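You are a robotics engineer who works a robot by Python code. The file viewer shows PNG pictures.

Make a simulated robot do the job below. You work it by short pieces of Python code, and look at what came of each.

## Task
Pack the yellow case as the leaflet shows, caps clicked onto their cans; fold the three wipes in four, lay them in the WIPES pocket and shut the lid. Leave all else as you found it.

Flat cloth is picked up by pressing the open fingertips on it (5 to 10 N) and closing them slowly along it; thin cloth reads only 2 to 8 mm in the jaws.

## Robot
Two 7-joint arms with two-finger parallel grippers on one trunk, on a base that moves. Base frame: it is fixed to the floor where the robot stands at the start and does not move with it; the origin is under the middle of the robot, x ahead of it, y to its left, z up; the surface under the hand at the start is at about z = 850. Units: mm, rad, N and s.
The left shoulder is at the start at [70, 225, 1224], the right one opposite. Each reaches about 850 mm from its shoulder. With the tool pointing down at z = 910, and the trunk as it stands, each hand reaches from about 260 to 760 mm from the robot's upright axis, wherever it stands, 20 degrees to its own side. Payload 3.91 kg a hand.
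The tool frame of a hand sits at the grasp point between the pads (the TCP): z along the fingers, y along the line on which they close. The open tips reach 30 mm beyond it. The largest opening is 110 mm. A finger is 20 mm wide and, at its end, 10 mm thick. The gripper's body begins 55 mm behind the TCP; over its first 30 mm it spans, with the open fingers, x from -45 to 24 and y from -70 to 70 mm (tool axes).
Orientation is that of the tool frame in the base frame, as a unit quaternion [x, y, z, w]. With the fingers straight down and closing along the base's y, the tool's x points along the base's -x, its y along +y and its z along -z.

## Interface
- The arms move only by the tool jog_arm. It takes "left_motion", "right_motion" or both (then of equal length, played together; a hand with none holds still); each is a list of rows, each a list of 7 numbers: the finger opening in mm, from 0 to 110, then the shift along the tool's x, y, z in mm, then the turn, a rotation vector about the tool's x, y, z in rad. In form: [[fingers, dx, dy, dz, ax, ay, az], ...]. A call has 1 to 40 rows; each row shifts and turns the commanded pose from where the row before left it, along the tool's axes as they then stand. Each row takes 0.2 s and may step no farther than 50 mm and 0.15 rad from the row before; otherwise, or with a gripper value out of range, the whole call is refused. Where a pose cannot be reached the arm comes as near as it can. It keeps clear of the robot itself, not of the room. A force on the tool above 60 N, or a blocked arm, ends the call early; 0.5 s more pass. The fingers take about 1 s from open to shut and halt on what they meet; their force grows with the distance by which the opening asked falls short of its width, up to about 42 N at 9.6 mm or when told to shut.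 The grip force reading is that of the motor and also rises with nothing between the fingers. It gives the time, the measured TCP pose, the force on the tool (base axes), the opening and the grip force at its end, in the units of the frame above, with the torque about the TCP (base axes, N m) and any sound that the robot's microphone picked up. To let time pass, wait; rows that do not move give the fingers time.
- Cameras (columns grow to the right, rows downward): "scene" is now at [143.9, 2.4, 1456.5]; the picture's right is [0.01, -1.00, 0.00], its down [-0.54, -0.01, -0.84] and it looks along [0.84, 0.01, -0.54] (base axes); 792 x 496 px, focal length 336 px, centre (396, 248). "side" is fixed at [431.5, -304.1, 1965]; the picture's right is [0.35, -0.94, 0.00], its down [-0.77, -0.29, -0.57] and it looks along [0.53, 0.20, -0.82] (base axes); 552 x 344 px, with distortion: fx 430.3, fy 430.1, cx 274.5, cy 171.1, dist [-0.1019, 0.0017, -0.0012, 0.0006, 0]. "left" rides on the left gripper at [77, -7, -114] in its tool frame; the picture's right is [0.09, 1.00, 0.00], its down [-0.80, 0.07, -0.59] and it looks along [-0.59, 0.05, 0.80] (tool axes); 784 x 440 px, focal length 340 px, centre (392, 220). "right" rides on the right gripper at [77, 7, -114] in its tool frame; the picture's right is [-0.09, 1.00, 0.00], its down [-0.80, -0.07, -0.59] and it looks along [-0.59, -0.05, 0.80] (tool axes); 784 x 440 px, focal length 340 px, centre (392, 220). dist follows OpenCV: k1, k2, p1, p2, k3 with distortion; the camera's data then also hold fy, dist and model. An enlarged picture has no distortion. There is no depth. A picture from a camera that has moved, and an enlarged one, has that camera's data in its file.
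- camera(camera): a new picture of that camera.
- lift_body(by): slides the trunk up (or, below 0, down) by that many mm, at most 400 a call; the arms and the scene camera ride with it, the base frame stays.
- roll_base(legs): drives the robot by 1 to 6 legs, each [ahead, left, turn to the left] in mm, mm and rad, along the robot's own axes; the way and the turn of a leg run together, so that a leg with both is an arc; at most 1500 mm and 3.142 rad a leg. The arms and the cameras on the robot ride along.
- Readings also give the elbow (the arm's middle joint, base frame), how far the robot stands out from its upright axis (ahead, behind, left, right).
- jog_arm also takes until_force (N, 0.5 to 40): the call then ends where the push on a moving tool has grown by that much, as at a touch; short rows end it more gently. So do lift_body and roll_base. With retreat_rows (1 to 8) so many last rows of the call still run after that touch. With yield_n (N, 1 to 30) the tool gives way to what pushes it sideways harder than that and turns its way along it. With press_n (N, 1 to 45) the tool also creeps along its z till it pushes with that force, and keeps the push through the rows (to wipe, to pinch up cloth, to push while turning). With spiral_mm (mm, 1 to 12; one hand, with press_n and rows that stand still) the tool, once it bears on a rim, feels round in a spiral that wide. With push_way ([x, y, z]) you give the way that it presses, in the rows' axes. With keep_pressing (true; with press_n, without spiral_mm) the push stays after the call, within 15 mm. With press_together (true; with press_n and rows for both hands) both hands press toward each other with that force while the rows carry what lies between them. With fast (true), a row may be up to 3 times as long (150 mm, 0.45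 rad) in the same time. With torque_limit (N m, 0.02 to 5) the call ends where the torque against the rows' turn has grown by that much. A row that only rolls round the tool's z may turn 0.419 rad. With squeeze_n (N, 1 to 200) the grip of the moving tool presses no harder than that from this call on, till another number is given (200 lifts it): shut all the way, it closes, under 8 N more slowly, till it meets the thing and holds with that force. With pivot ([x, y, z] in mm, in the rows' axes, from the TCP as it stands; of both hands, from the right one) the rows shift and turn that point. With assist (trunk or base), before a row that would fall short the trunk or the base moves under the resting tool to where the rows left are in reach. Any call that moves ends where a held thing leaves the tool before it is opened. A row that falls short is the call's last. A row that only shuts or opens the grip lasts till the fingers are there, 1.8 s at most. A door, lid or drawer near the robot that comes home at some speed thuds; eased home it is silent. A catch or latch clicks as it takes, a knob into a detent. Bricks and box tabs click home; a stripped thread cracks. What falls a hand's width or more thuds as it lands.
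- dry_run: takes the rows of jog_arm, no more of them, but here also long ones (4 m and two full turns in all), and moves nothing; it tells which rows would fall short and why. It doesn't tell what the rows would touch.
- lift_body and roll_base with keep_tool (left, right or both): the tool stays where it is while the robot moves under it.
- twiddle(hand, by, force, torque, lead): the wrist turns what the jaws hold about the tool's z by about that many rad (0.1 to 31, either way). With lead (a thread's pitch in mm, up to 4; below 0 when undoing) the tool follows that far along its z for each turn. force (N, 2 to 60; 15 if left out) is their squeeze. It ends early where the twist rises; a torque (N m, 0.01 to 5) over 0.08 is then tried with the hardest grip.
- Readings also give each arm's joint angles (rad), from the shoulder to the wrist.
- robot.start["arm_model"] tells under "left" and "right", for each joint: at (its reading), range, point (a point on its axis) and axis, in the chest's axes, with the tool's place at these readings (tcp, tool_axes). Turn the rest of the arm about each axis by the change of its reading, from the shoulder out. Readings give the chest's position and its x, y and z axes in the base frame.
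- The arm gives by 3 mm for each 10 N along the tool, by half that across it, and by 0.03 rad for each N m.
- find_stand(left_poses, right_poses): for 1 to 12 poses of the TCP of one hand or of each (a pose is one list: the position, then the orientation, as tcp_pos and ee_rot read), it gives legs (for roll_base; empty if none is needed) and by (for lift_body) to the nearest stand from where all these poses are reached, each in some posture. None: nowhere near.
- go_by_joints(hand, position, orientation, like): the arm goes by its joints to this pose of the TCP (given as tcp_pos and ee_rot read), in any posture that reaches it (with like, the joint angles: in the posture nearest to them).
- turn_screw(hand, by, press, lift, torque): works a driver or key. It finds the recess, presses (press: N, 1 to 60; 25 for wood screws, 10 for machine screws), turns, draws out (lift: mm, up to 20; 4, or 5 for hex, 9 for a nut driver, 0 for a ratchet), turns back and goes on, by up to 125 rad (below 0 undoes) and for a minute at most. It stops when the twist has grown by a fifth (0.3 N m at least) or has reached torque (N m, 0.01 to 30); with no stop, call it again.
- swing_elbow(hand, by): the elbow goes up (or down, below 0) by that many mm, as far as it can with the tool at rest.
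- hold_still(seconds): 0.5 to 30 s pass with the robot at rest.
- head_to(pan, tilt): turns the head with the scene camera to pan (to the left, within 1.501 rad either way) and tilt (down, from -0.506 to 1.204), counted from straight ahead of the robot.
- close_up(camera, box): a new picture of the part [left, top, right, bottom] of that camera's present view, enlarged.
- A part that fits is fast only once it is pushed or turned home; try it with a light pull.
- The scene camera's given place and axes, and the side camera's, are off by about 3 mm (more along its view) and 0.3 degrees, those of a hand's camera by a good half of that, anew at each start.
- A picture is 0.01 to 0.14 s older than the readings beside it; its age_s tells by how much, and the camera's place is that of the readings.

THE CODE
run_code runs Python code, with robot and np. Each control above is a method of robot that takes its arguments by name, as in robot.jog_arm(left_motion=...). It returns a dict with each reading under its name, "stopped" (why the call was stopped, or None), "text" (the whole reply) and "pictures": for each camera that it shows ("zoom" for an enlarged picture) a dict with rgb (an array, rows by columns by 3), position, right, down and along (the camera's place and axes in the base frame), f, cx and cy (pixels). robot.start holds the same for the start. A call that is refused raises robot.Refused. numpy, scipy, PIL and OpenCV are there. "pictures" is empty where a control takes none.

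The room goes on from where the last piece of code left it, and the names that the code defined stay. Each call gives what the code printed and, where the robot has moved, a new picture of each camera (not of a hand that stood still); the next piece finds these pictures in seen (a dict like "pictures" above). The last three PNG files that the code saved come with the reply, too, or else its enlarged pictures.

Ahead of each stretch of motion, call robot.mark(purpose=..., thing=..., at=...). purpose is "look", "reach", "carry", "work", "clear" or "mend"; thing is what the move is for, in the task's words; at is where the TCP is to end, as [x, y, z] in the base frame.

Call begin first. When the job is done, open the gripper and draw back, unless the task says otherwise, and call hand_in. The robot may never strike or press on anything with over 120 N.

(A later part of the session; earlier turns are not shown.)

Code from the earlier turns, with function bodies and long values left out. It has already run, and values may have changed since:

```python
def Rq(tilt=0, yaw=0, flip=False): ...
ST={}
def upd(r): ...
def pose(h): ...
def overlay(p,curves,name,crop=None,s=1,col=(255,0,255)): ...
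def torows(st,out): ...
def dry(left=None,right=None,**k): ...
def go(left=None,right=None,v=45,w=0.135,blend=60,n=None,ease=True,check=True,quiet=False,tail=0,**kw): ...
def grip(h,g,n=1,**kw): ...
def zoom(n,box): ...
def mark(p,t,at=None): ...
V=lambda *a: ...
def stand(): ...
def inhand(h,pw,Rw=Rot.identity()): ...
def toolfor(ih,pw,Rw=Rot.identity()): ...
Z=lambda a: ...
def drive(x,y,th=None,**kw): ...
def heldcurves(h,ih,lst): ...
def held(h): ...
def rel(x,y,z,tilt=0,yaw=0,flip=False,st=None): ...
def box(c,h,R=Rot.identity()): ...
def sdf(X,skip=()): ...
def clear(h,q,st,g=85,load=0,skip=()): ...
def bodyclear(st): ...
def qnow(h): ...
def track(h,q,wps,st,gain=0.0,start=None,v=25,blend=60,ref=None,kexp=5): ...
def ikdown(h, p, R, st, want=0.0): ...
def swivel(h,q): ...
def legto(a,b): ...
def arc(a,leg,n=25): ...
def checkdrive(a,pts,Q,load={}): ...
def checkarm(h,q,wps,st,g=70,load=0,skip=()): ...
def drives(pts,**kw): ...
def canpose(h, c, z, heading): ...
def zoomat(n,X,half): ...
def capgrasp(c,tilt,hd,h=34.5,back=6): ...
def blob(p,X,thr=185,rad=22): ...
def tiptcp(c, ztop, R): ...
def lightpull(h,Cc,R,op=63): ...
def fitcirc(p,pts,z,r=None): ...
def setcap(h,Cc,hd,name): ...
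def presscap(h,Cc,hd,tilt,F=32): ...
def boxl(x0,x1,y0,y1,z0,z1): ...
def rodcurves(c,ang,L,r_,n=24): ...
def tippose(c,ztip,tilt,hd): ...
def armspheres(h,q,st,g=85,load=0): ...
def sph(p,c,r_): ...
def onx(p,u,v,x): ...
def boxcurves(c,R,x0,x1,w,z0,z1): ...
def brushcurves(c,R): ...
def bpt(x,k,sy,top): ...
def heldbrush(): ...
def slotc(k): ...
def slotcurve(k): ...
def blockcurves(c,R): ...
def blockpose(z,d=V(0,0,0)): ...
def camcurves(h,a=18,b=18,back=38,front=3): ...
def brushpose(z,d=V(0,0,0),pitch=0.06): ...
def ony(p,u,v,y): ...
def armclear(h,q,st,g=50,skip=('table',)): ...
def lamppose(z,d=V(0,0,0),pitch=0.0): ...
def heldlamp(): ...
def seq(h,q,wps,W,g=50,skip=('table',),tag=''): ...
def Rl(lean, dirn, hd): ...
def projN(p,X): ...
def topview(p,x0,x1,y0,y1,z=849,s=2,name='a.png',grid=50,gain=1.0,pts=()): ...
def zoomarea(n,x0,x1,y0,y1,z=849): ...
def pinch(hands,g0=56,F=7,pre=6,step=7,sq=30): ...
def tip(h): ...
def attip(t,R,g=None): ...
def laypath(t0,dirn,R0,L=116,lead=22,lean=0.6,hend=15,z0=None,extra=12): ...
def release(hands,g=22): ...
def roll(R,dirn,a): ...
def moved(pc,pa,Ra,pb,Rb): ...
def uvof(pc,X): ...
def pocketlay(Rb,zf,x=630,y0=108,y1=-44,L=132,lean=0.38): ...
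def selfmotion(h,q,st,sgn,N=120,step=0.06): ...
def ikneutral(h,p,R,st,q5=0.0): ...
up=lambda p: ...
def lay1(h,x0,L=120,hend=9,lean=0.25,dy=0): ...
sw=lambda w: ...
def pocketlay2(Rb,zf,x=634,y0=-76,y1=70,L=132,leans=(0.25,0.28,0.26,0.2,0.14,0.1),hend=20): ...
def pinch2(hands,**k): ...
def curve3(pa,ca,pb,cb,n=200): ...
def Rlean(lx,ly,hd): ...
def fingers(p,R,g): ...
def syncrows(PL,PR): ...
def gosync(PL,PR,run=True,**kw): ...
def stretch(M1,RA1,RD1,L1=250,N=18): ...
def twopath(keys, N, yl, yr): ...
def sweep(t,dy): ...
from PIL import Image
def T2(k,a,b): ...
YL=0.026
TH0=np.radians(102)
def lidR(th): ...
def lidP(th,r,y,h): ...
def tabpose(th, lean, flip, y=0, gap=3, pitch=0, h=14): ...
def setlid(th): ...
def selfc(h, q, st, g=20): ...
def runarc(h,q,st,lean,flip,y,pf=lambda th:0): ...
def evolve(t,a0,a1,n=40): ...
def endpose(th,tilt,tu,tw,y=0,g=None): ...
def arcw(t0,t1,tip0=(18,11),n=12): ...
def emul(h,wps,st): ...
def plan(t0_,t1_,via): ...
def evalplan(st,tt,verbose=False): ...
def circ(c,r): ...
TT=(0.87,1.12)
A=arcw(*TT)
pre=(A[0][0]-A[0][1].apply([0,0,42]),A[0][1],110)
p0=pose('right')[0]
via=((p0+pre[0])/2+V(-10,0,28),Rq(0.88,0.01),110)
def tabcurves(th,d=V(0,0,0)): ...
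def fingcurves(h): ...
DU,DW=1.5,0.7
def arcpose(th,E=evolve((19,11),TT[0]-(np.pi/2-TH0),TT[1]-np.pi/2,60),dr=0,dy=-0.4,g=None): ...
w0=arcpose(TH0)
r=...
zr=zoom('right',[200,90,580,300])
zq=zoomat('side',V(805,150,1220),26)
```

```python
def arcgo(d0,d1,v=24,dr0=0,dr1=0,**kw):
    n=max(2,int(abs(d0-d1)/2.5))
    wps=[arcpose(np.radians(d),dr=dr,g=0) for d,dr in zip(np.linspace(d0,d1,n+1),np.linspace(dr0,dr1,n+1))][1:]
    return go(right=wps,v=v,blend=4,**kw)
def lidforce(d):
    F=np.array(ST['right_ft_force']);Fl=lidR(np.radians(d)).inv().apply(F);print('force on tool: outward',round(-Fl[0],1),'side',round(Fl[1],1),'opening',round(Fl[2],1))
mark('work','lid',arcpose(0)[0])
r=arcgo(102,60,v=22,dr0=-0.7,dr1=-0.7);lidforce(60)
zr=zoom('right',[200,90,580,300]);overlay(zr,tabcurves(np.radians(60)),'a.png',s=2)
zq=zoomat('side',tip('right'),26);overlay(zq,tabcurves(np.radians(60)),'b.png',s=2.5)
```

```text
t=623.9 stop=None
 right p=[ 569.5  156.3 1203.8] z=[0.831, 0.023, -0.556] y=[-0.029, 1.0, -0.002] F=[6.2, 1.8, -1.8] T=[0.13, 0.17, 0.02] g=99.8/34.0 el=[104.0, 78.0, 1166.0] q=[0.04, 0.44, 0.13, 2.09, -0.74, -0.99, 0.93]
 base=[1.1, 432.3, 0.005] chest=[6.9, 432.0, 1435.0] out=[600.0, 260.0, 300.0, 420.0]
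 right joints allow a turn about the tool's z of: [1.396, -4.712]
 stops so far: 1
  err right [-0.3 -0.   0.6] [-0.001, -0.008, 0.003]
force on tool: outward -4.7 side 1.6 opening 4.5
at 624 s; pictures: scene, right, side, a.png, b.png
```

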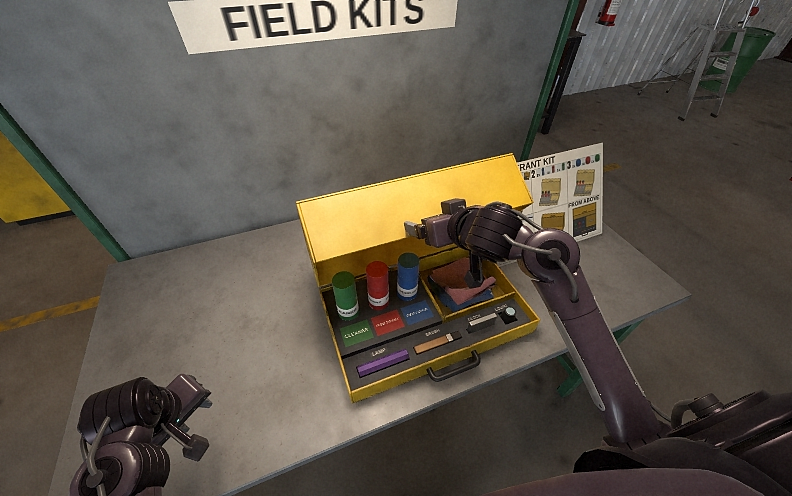

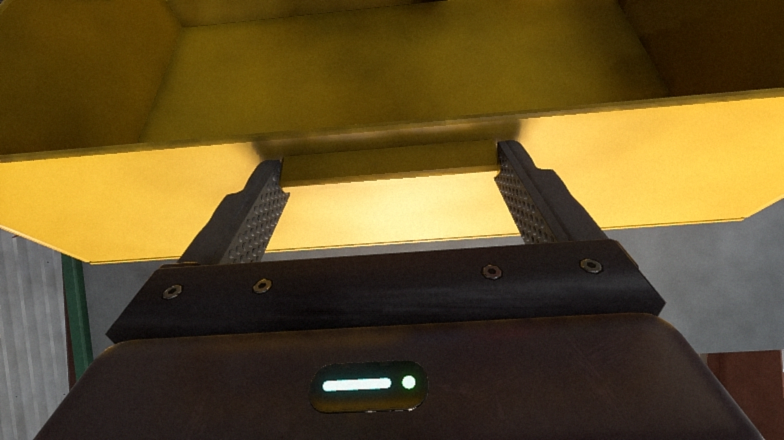

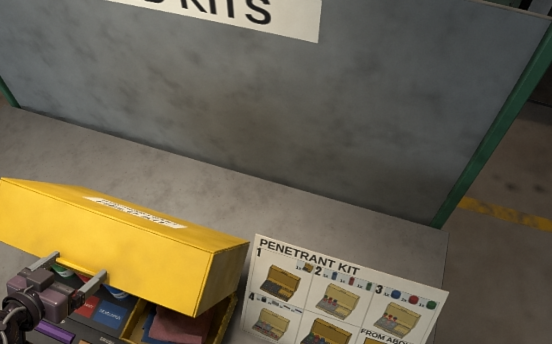

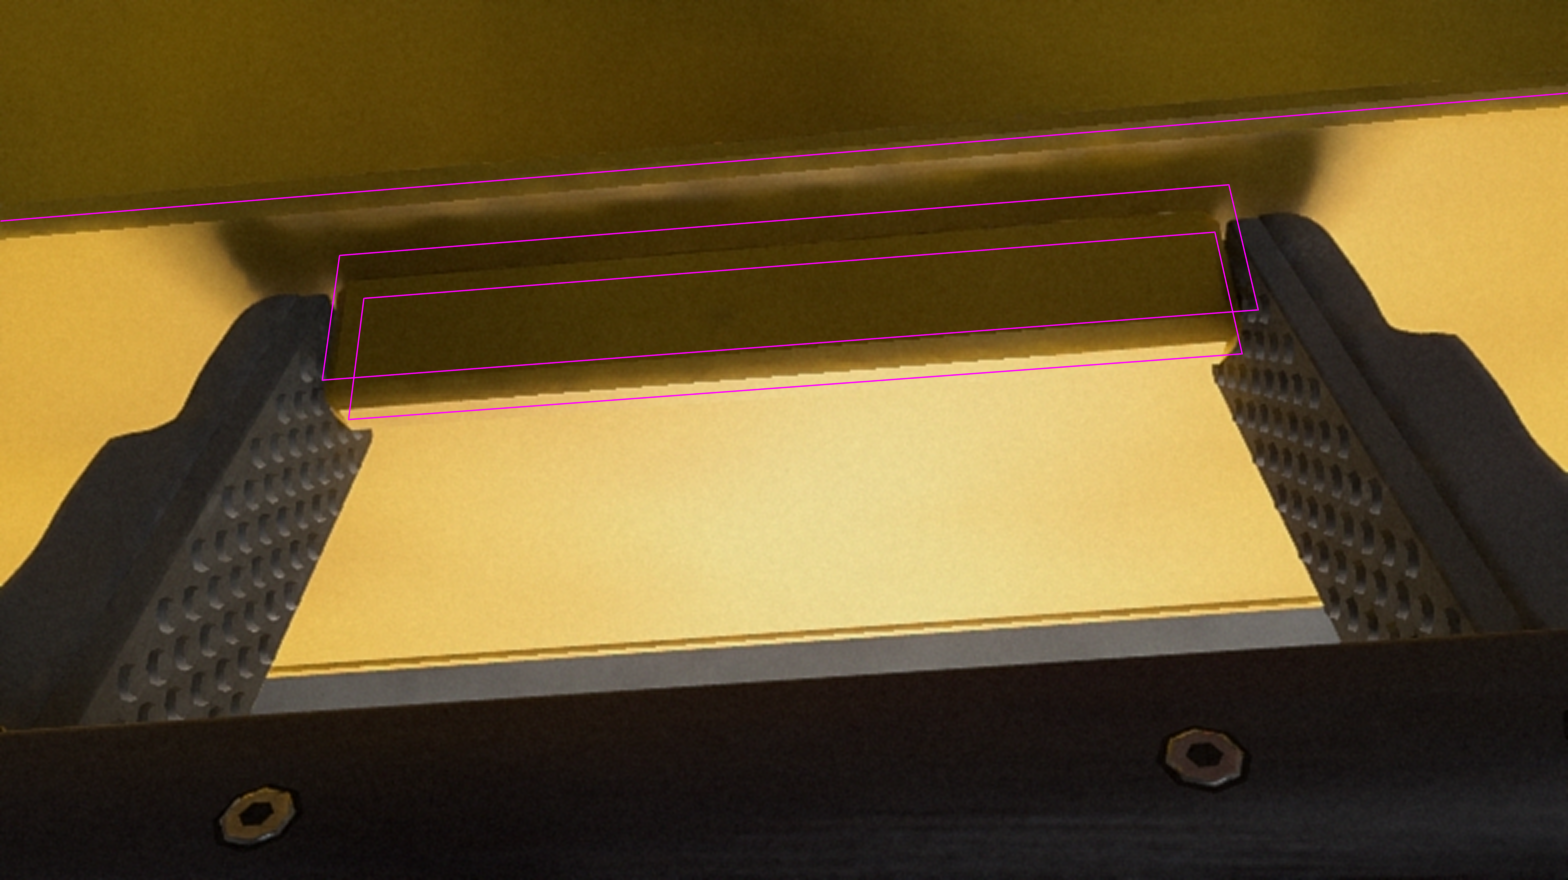

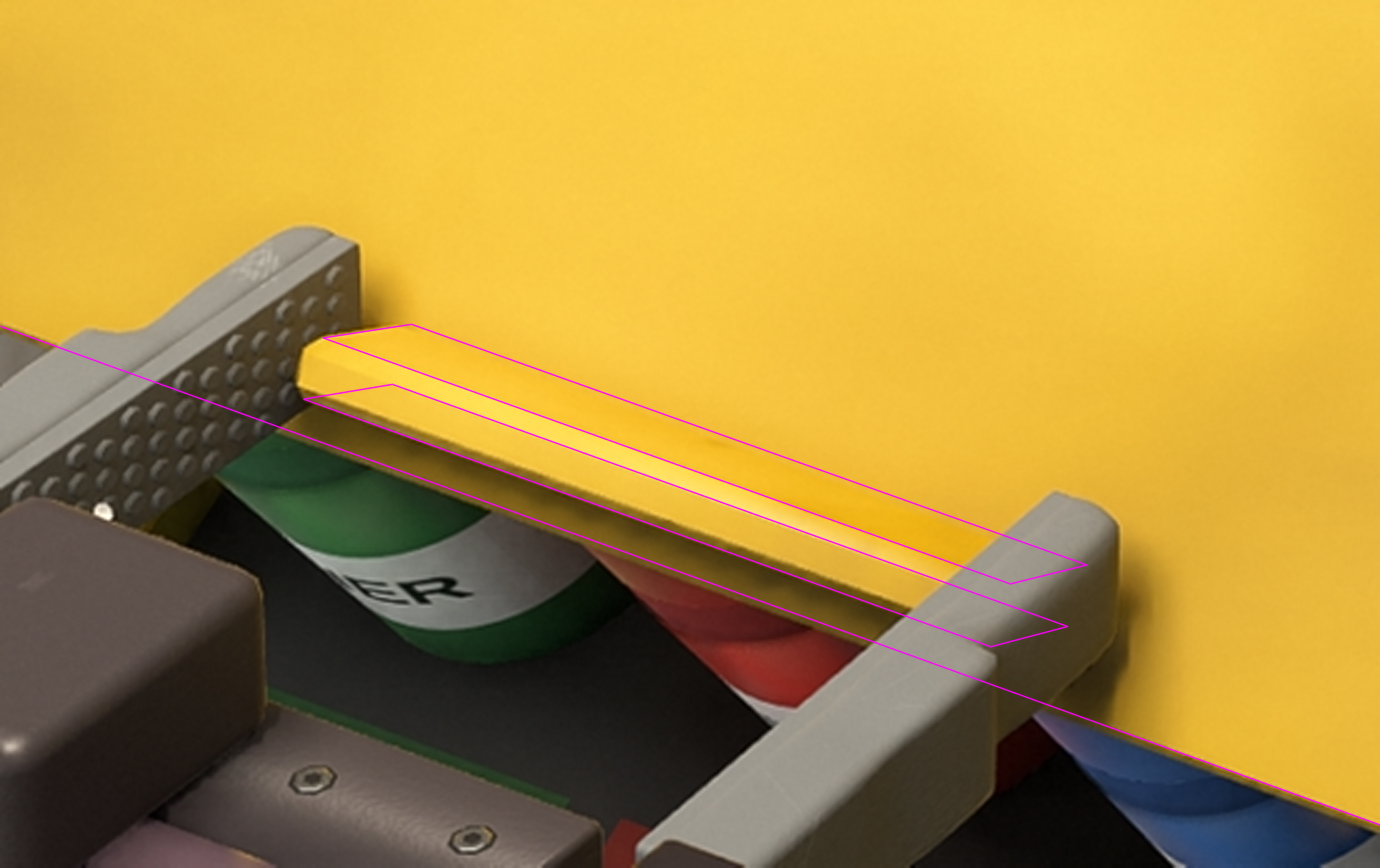

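```python
r=arcgo(60,4,v=22,dr0=-0.7,dr1=-1.4);lidforce(4)
zr=zoom('right',[200,60,580,270]);overlay(zr,tabcurves(np.radians(4)),'a.png',s=2)
zq=zoomat('scene',V(430,200,920),45);overlay(zq,[],'b.png',s=2)
```

```text
t=627.6 stop=None
 right p=[398.3 151.5 959.1] z=[0.902, 0.027, -0.43] y=[-0.031, 1.0, -0.0] F=[8.4, 4.0, -0.9] T=[-0.18, -0.2, -0.08] g=99.8/33.6 el=[-93.0, 106.0, 1207.0] q=[-0.7, 0.35, -0.06, 1.87, 0.12, -0.05, 0.3]
 base=[1.2, 432.3, 0.005] chest=[6.2, 432.4, 1435.1] out=[480.0, 260.0, 300.0, 390.0]
 right joints allow a turn about the tool's z of: [2.094, -3.84]
 stops so far: 1
  err right [-0.9 -0.4  2.4] [0.0, -0.016, 0.005]
force on tool: outward -8.5 side 3.8 opening -0.3
at 628 s; pictures: scene, right, side, a.png, b.png
```

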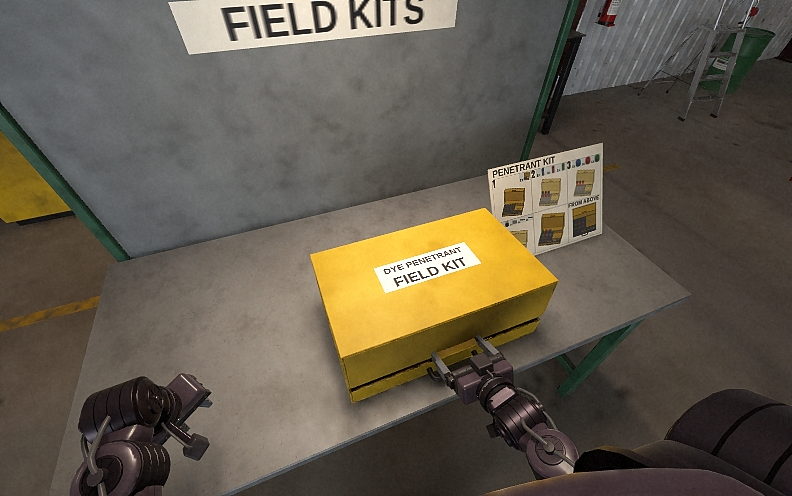

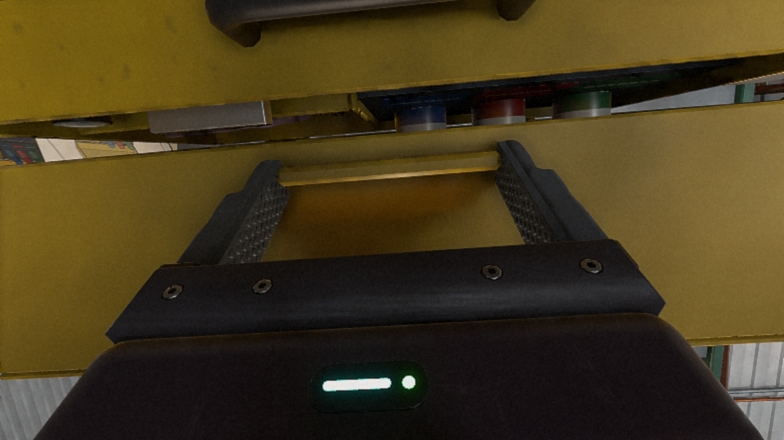

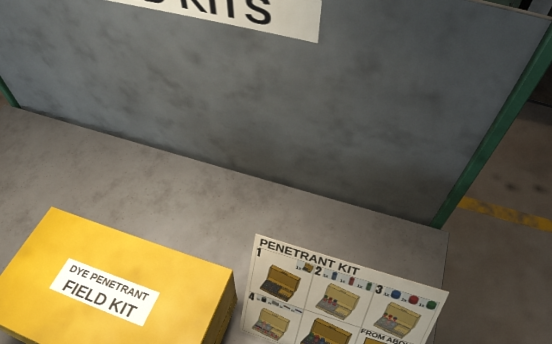

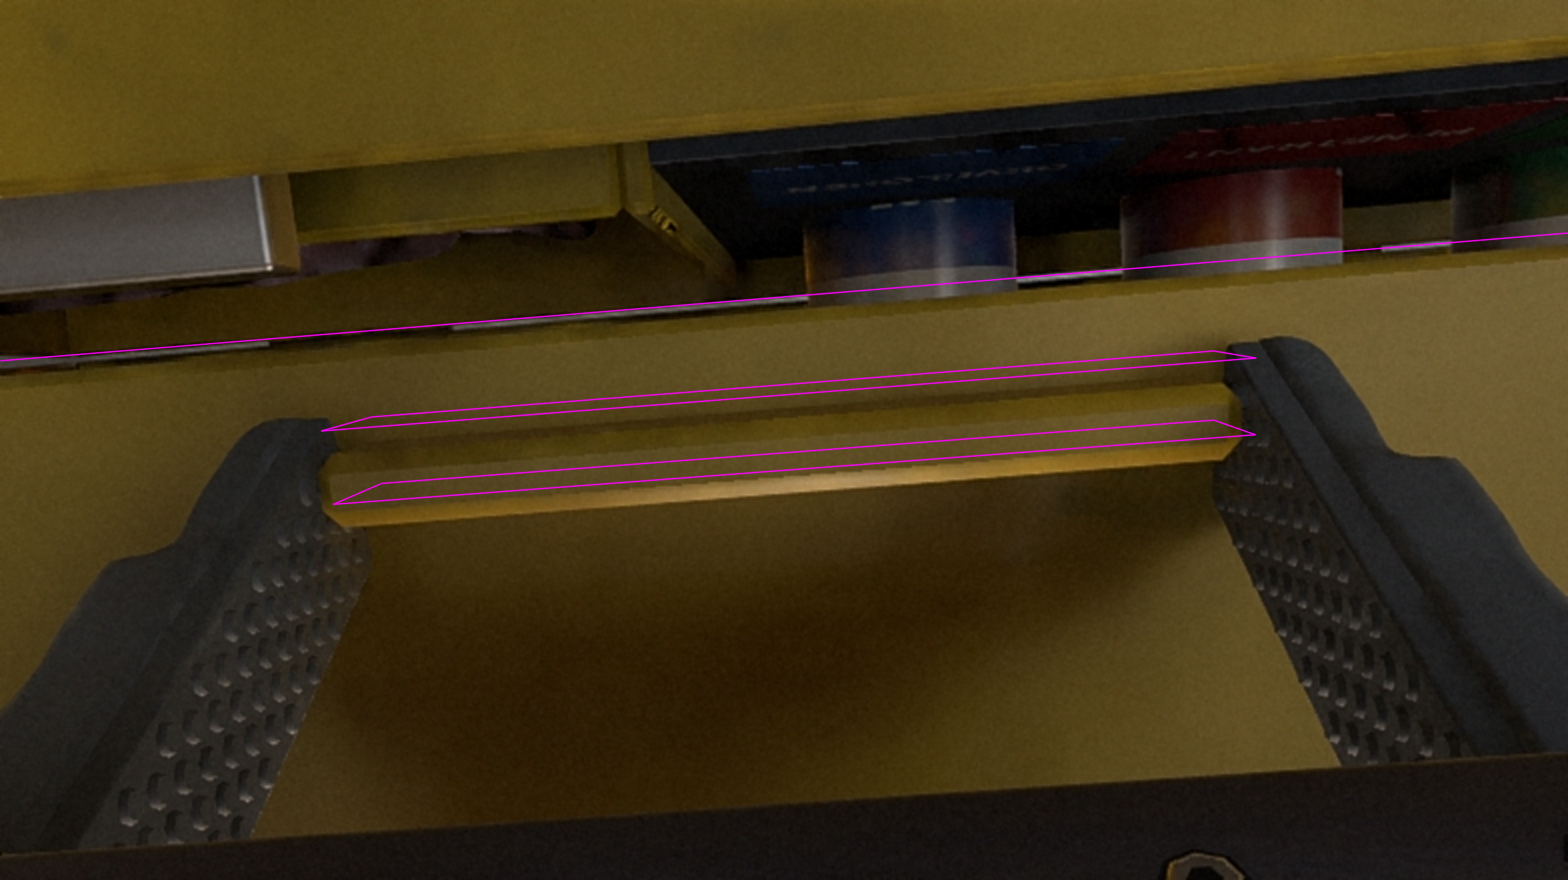

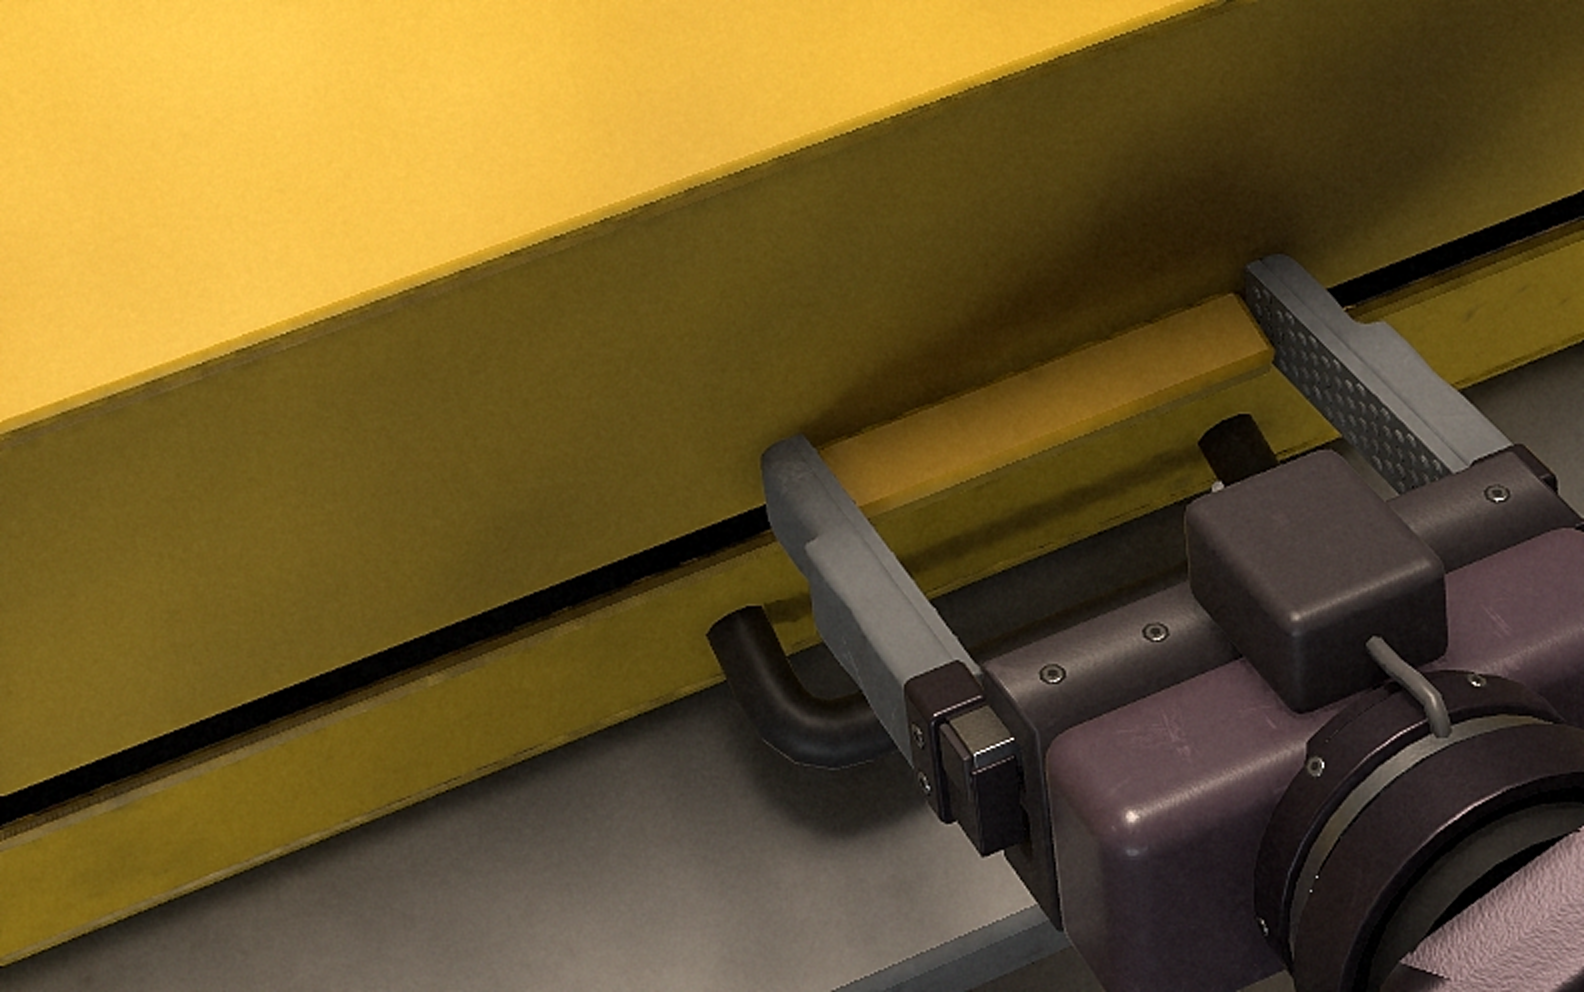

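```python
p,R=pose('right')
mark('work','lid',p+V(0.3,0,-23))
r=go(right=[(p+V(0.0,0.3,-14),R,0),(p+V(0.2,0.5,-30),R,0)],v=3.5,until_force=14);lidforce(0)
zr=zoom('right',[200,60,580,270]);overlay(zr,tabcurves(0),'a.png',s=2)
zq=zoomat('scene',V(430,200,920),45);overlay(zq,[],'b.png',s=2)
```

```text
t=630.2 stop=stopped in row 11 (right hand): the force on the tool changed by as much as was asked; the commanded pose now lies on the row's line, as far along as the tool got
 right p=[395.9 151.4 939.2] z=[0.902, 0.027, -0.432] y=[-0.031, 1.0, -0.0] F=[1.0, 1.2, 1.5] T=[-0.04, 0.07, 0.17] g=99.8/33.1 el=[-87.0, 110.0, 1200.0] q=[-0.67, 0.34, -0.07, 1.8, 0.12, -0.01, 0.3]
 base=[1.1, 432.3, 0.005] chest=[3.9, 432.3, 1435.0] out=[480.0, 260.0, 300.0, 390.0]
 right joints allow a turn about the tool's z of: [2.094, -3.84]
 stops so far: 1
 stopped in row 11 (right hand): the force on the tool changed by as much as was asked; the commanded pose now lies on the row's line, as far along as the tool got
  err right [-2.6 -0.6 10.1] [-0.0, 0.002, 0.0]
force on tool: outward -1.0 side 1.2 opening 1.5
at 630 s; pictures: scene, right, side, a.png, b.png
```

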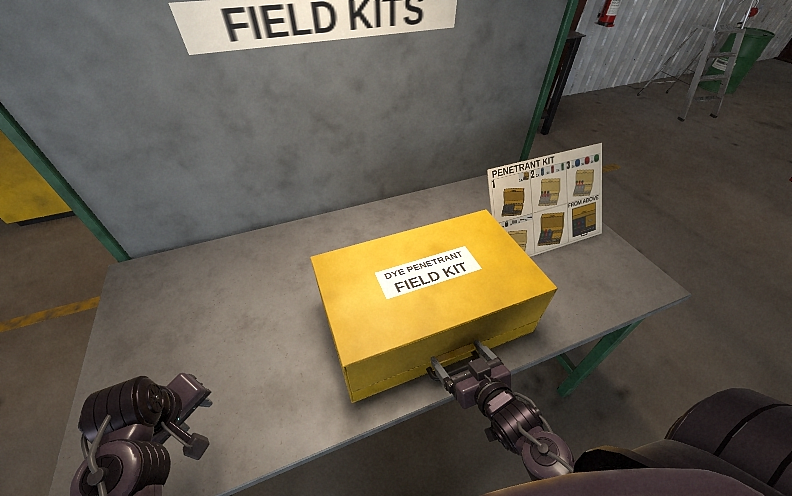

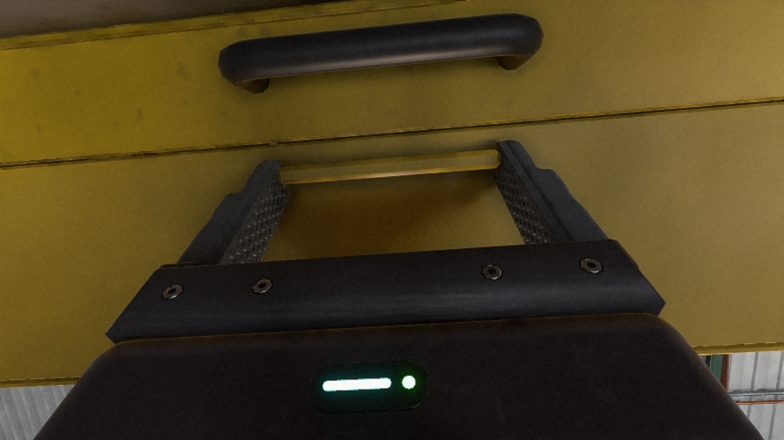

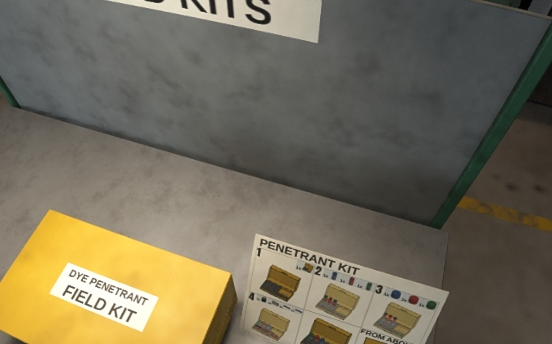

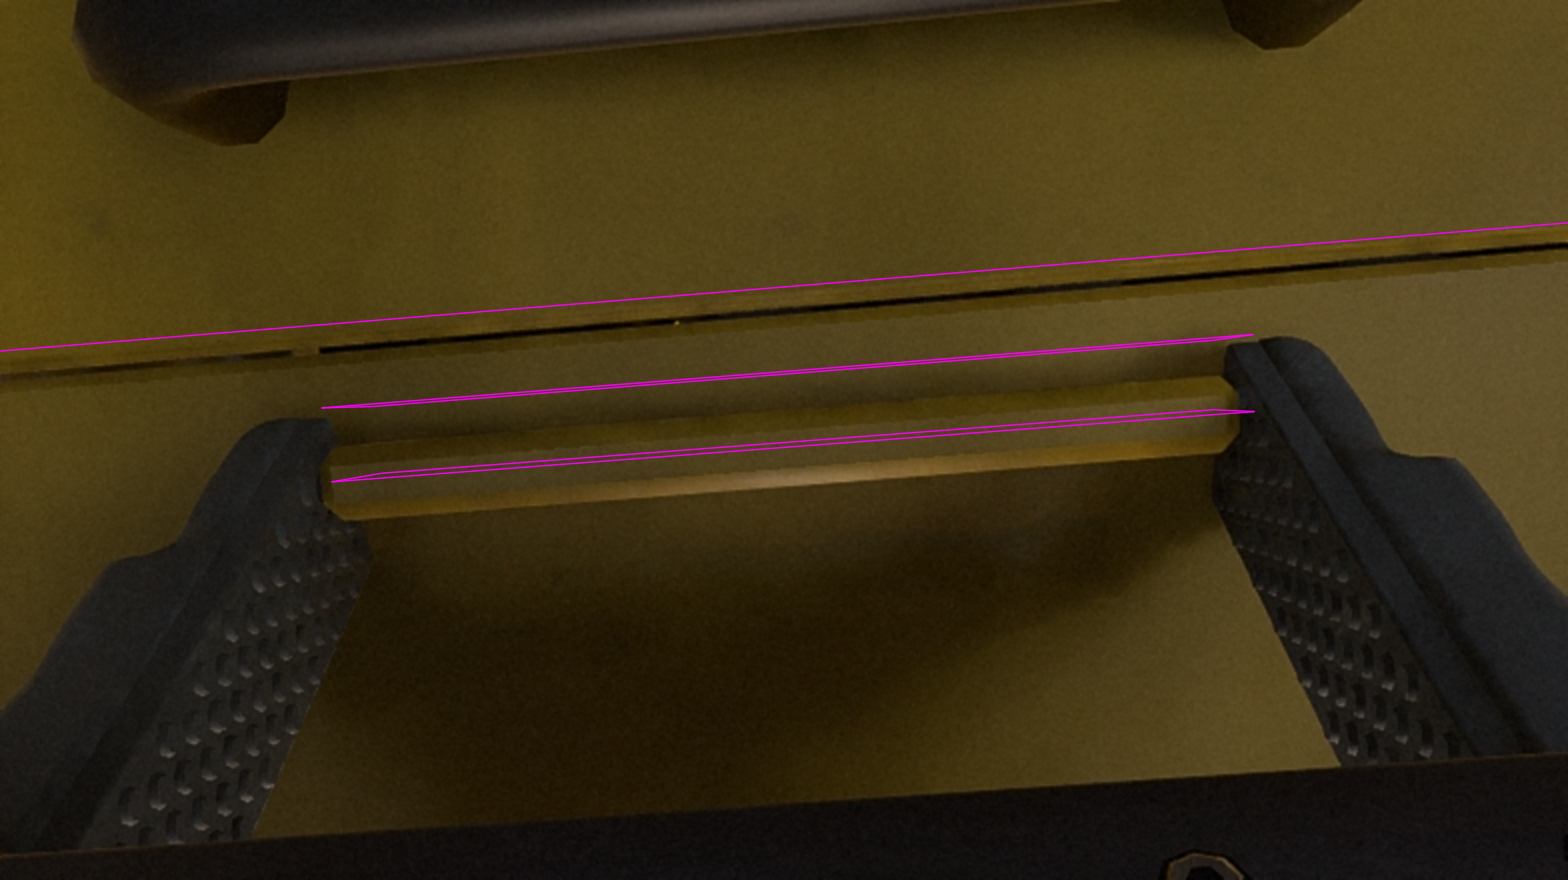

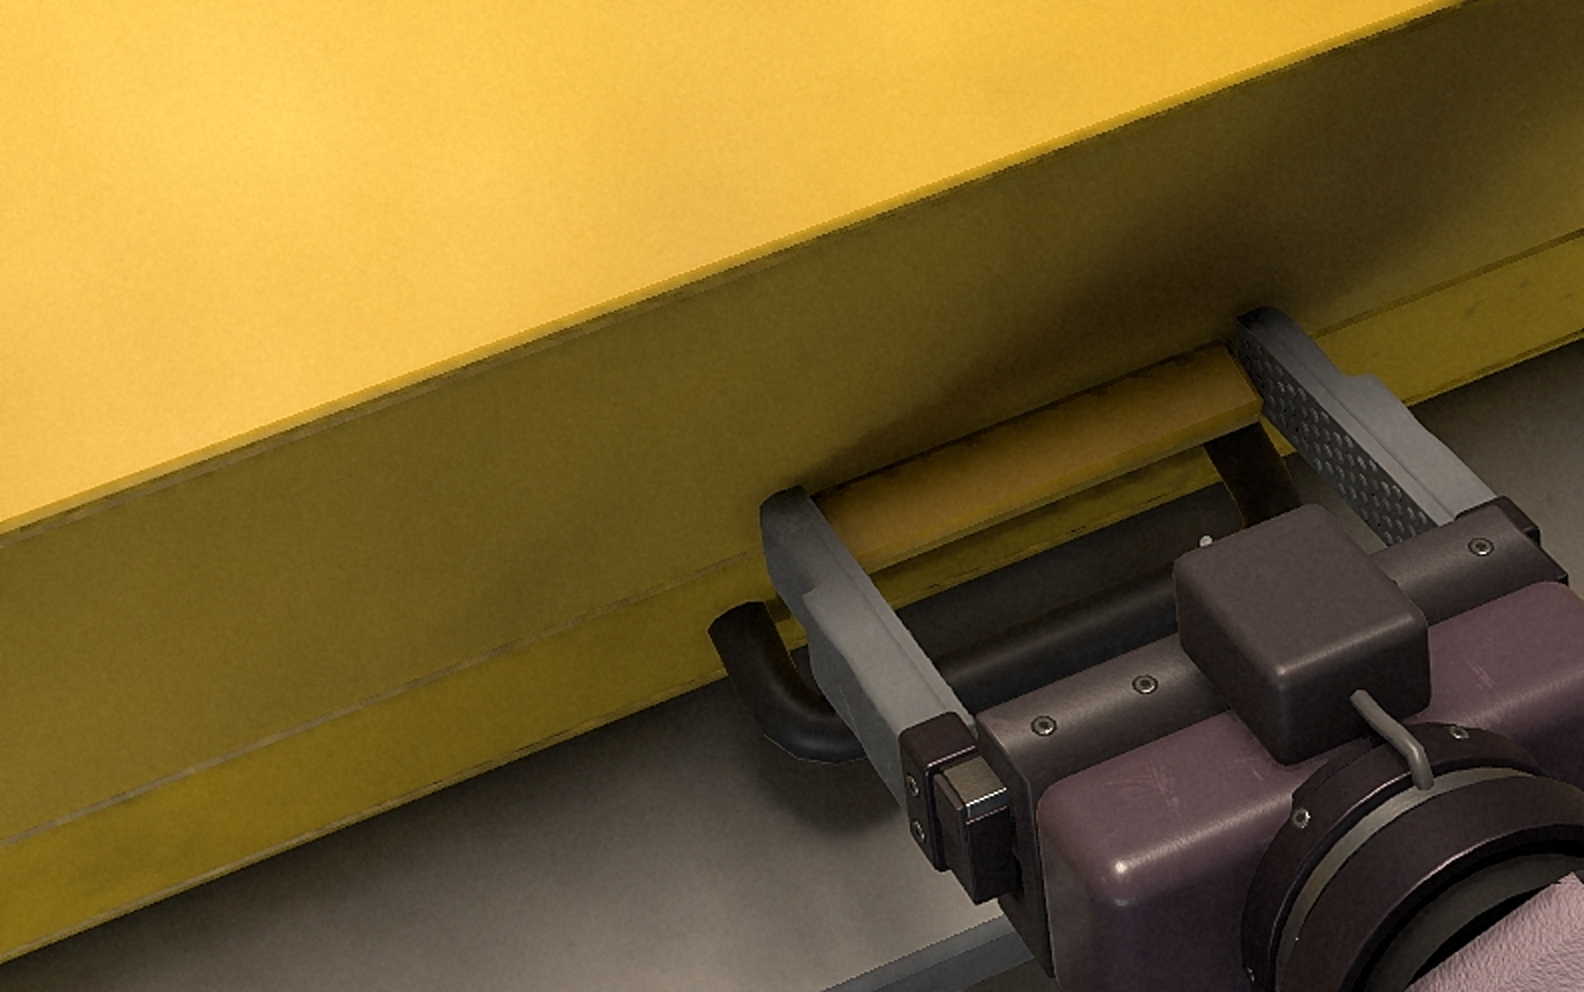

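```python
z1=zoom('right',[340,110,460,177]);Image.fromarray(z1['rgb']).save('a.png')
z2=zoomat('scene',V(560,405,905),55);Image.fromarray(z2['rgb']).resize((1584,992),Image.LANCZOS).save('b.png')
z3=zoomat('side',V(660,-90,930),40);Image.fromarray(z3['rgb']).resize((1380,867),Image.LANCZOS).save('c.png')
print(r['text'])
```

```text
t: 630.2
left_tcp_pos: [443.4, 677.9, 1010.0]
left_ee_rot: [-0.297, 0.943, -0.046, 0.144]
left_ft_force: [1.5, 1.0, 0.5]
left_ft_torque: [-0.1, 0.43, 0.04]
left_grip_width: 39.8
left_gripper_force: 0.1
left_joint angles: [-0.202, -0.044, 0.082, 1.984, -0.03, -1.475, 0.543]
left_elbow: [31.0, 646.0, 1138.0]
right_tcp_pos: [395.9, 151.4, 939.2]
right_ee_rot: [-0.013, 0.846, 0.008, 0.533]
right_ft_force: [1.0, 1.2, 1.5]
right_ft_torque: [-0.04, 0.07, 0.17]
right_grip_width: 99.8
right_gripper_force: 33.1
right_joint angles: [-0.67, 0.335, -0.072, 1.799, 0.122, -0.007, 0.298]
right_elbow: [-87.0, 110.0, 1200.0]
right joints allow a turn about the tool's z of: [2.094, -3.84]
trunk travel left (down, up): [-931.0, 9.0]
robot x, y, heading: [1.1, 432.3, 0.005]
stands out: [480.0, 260.0, 300.0, 390.0]
chest position: [3.9, 432.3, 1435.0]
chest axes: [[1.0, 0.0039, -0.0009], [-0.0039, 1.0, 0.0001], [0.0009, -0.0001, 1.0]]
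head pan, tilt: [-0.351, 0.801]
stops so far: 1
stopped in row 11 (right hand): the force on the tool changed by as much as was asked; the commanded pose now lies on the row's line, as far along as the tool got
at 630 s; pictures: a.png, b.png, c.png
```

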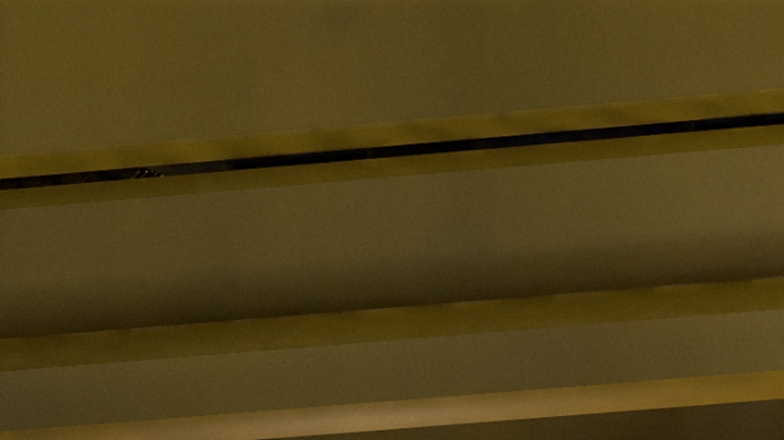

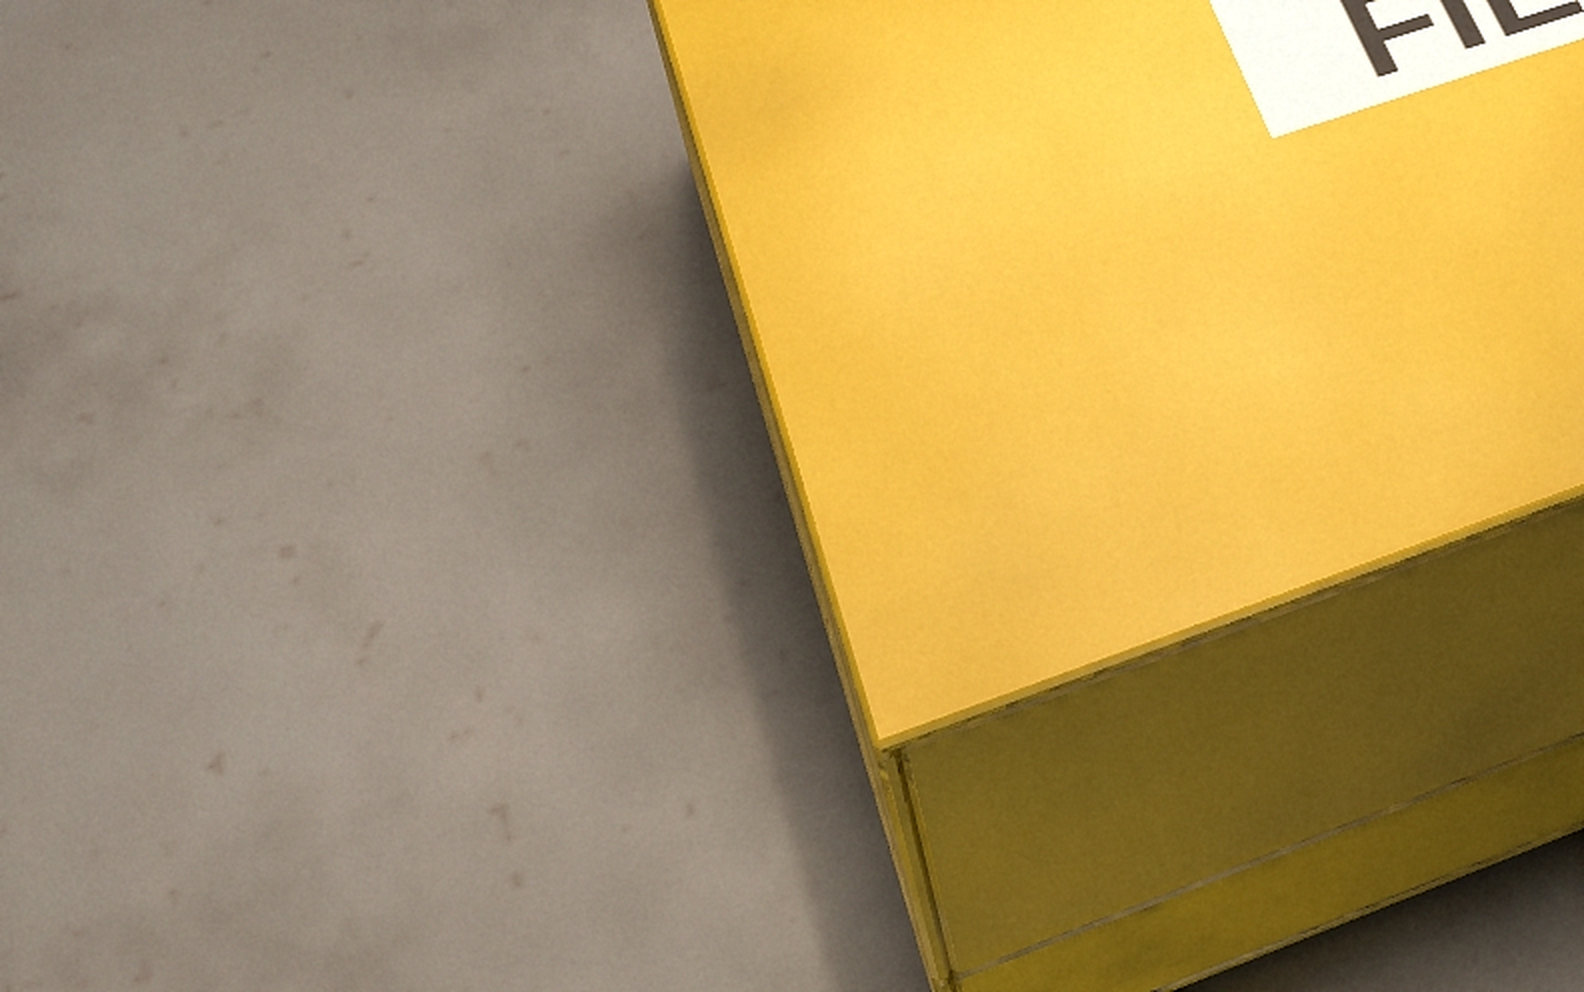

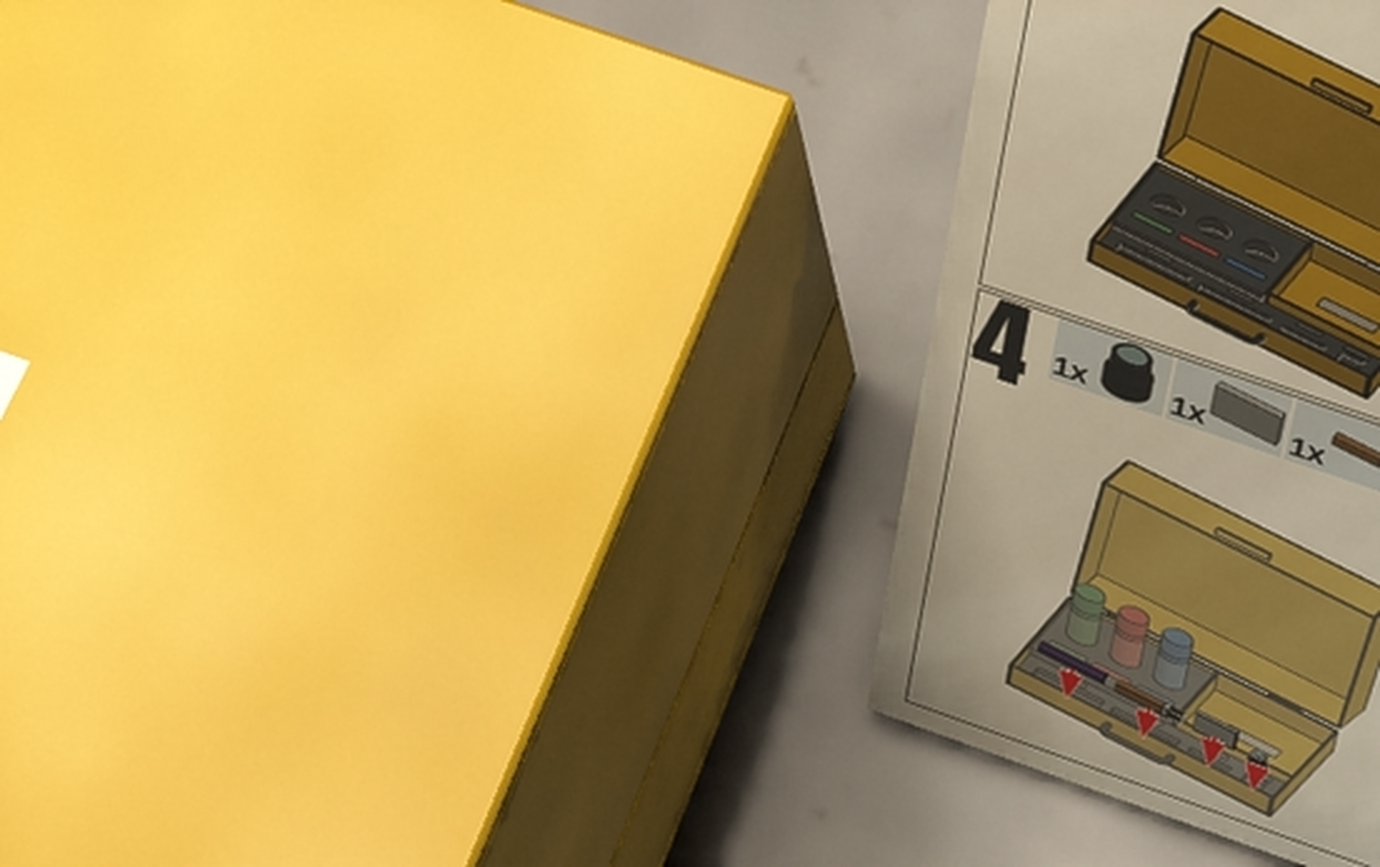

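```python
p,R=pose('right')
goal=p+V(-45,-10,110)
mark('clear','lid',goal)
wps=[(p+V(-45,0,25),R,110),(goal,Rq(0.85,YL),110)]
print(dry(right=wps))
r=release(['right'],110)
r=go(right=wps,v=30,blend=30)
```

```text
every row is in reach
t=632.4 stop=None
 right p=[ 352.2  141.5 1050.6] z=[0.748, 0.015, -0.664] y=[-0.022, 1.0, -0.001] F=[2.4, 1.6, -4.3] T=[-0.17, 0.12, -0.13] g=109.9/0.0 el=[-132.0, 63.0, 1269.0] q=[-0.96, 0.49, 0.17, 2.34, -0.08, -0.55, 0.54]
 base=[1.1, 432.3, 0.005] chest=[4.3, 431.5, 1435.1] out=[480.0, 260.0, 300.0, 440.0]
 right joints allow a turn about the tool's z of: [2.618, -4.014]
 stops so far: 1
  err right [1.3 0.1 1.4] [-0.001, 0.005, -0.004]
at 632 s; pictures: scene, right, side
```

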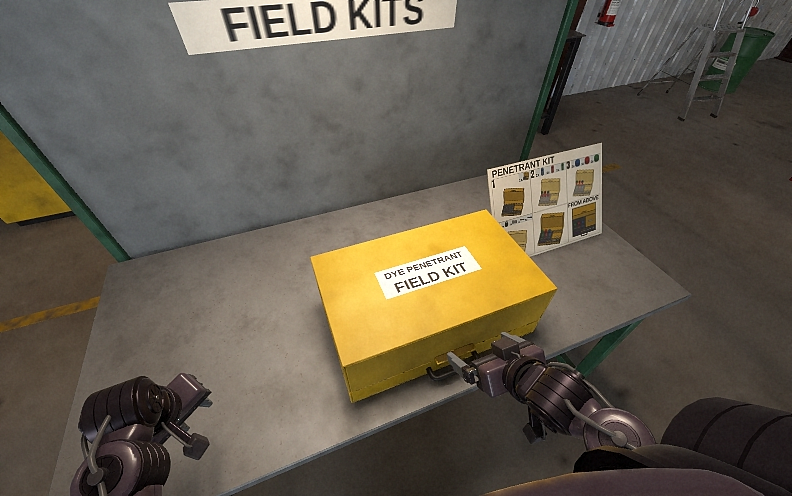

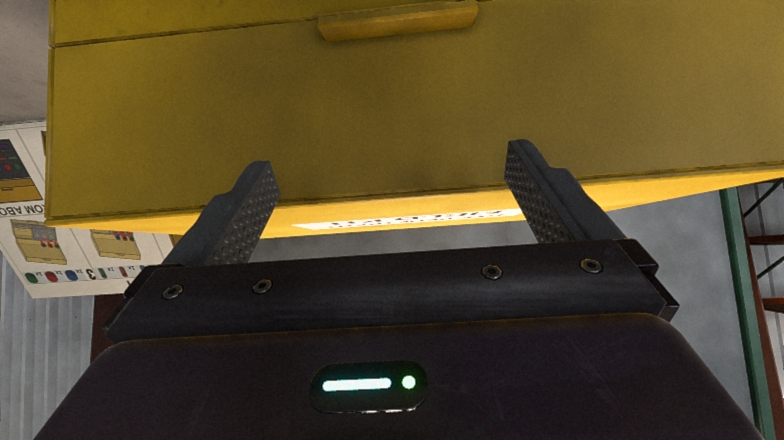

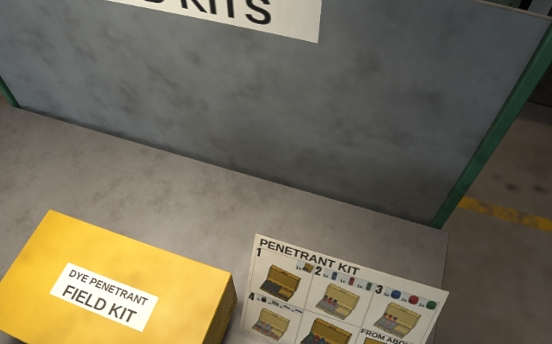

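```python
for goal,t_,hd in((V(370,10,1160),0.9,-0.2),(V(380,-20,1160),0.9,-0.3),(V(390,-60,1150),0.9,-0.4)):
    t=dry(right=[(goal,Rq(t_,hd),110)]);print(goal,t)
    if 'every row' in t:break
setlid(0)
print(seq('right',qnow('right'),[(goal,Rq(t_,hd),110)],stand(),110))
if 'every row' in t:
    mark('clear','lid',goal)
    r=go(right=[(goal,Rq(t_,hd),110)],v=40)
z2=zoomat('scene',V(480,160,930),95)
overlay(z2,[[V(422.2,400.5,907.2),V(437,-96,907)]],'b.png',s=2)
```

```text
[ 370.   10. 1160.] every row is in reach
    right worst 0.0 (49, 'lid', 23) m 0.09 sw 1.21 [-1.07, 0.59, 0.83, 2.41, -0.55, -0.53, 1.2]
[-1.1  0.6  0.8  2.4 -0.5 -0.5  1.2]
t=634.0 stop=None
 right p=[ 369.8   10.  1159.8] z=[0.769, -0.152, -0.621] y=[0.193, 0.981, -0.002] F=[2.7, 1.3, -2.9] T=[-0.22, 0.21, -0.32] g=109.9/0.0 el=[-119.0, 74.0, 1247.0] q=[-0.85, 0.41, 0.82, 2.41, -0.76, -0.58, 1.09]
 base=[1.1, 432.3, 0.005] chest=[4.4, 431.1, 1435.0] out=[480.0, 260.0, 300.0, 490.0]
 right joints allow a turn about the tool's z of: [2.094, -4.189]
 stops so far: 1
  err right [-0.2  0.  -0.2] [-0.002, -0.0, 0.006]
at 634 s; pictures: scene, right, side, b.png
```

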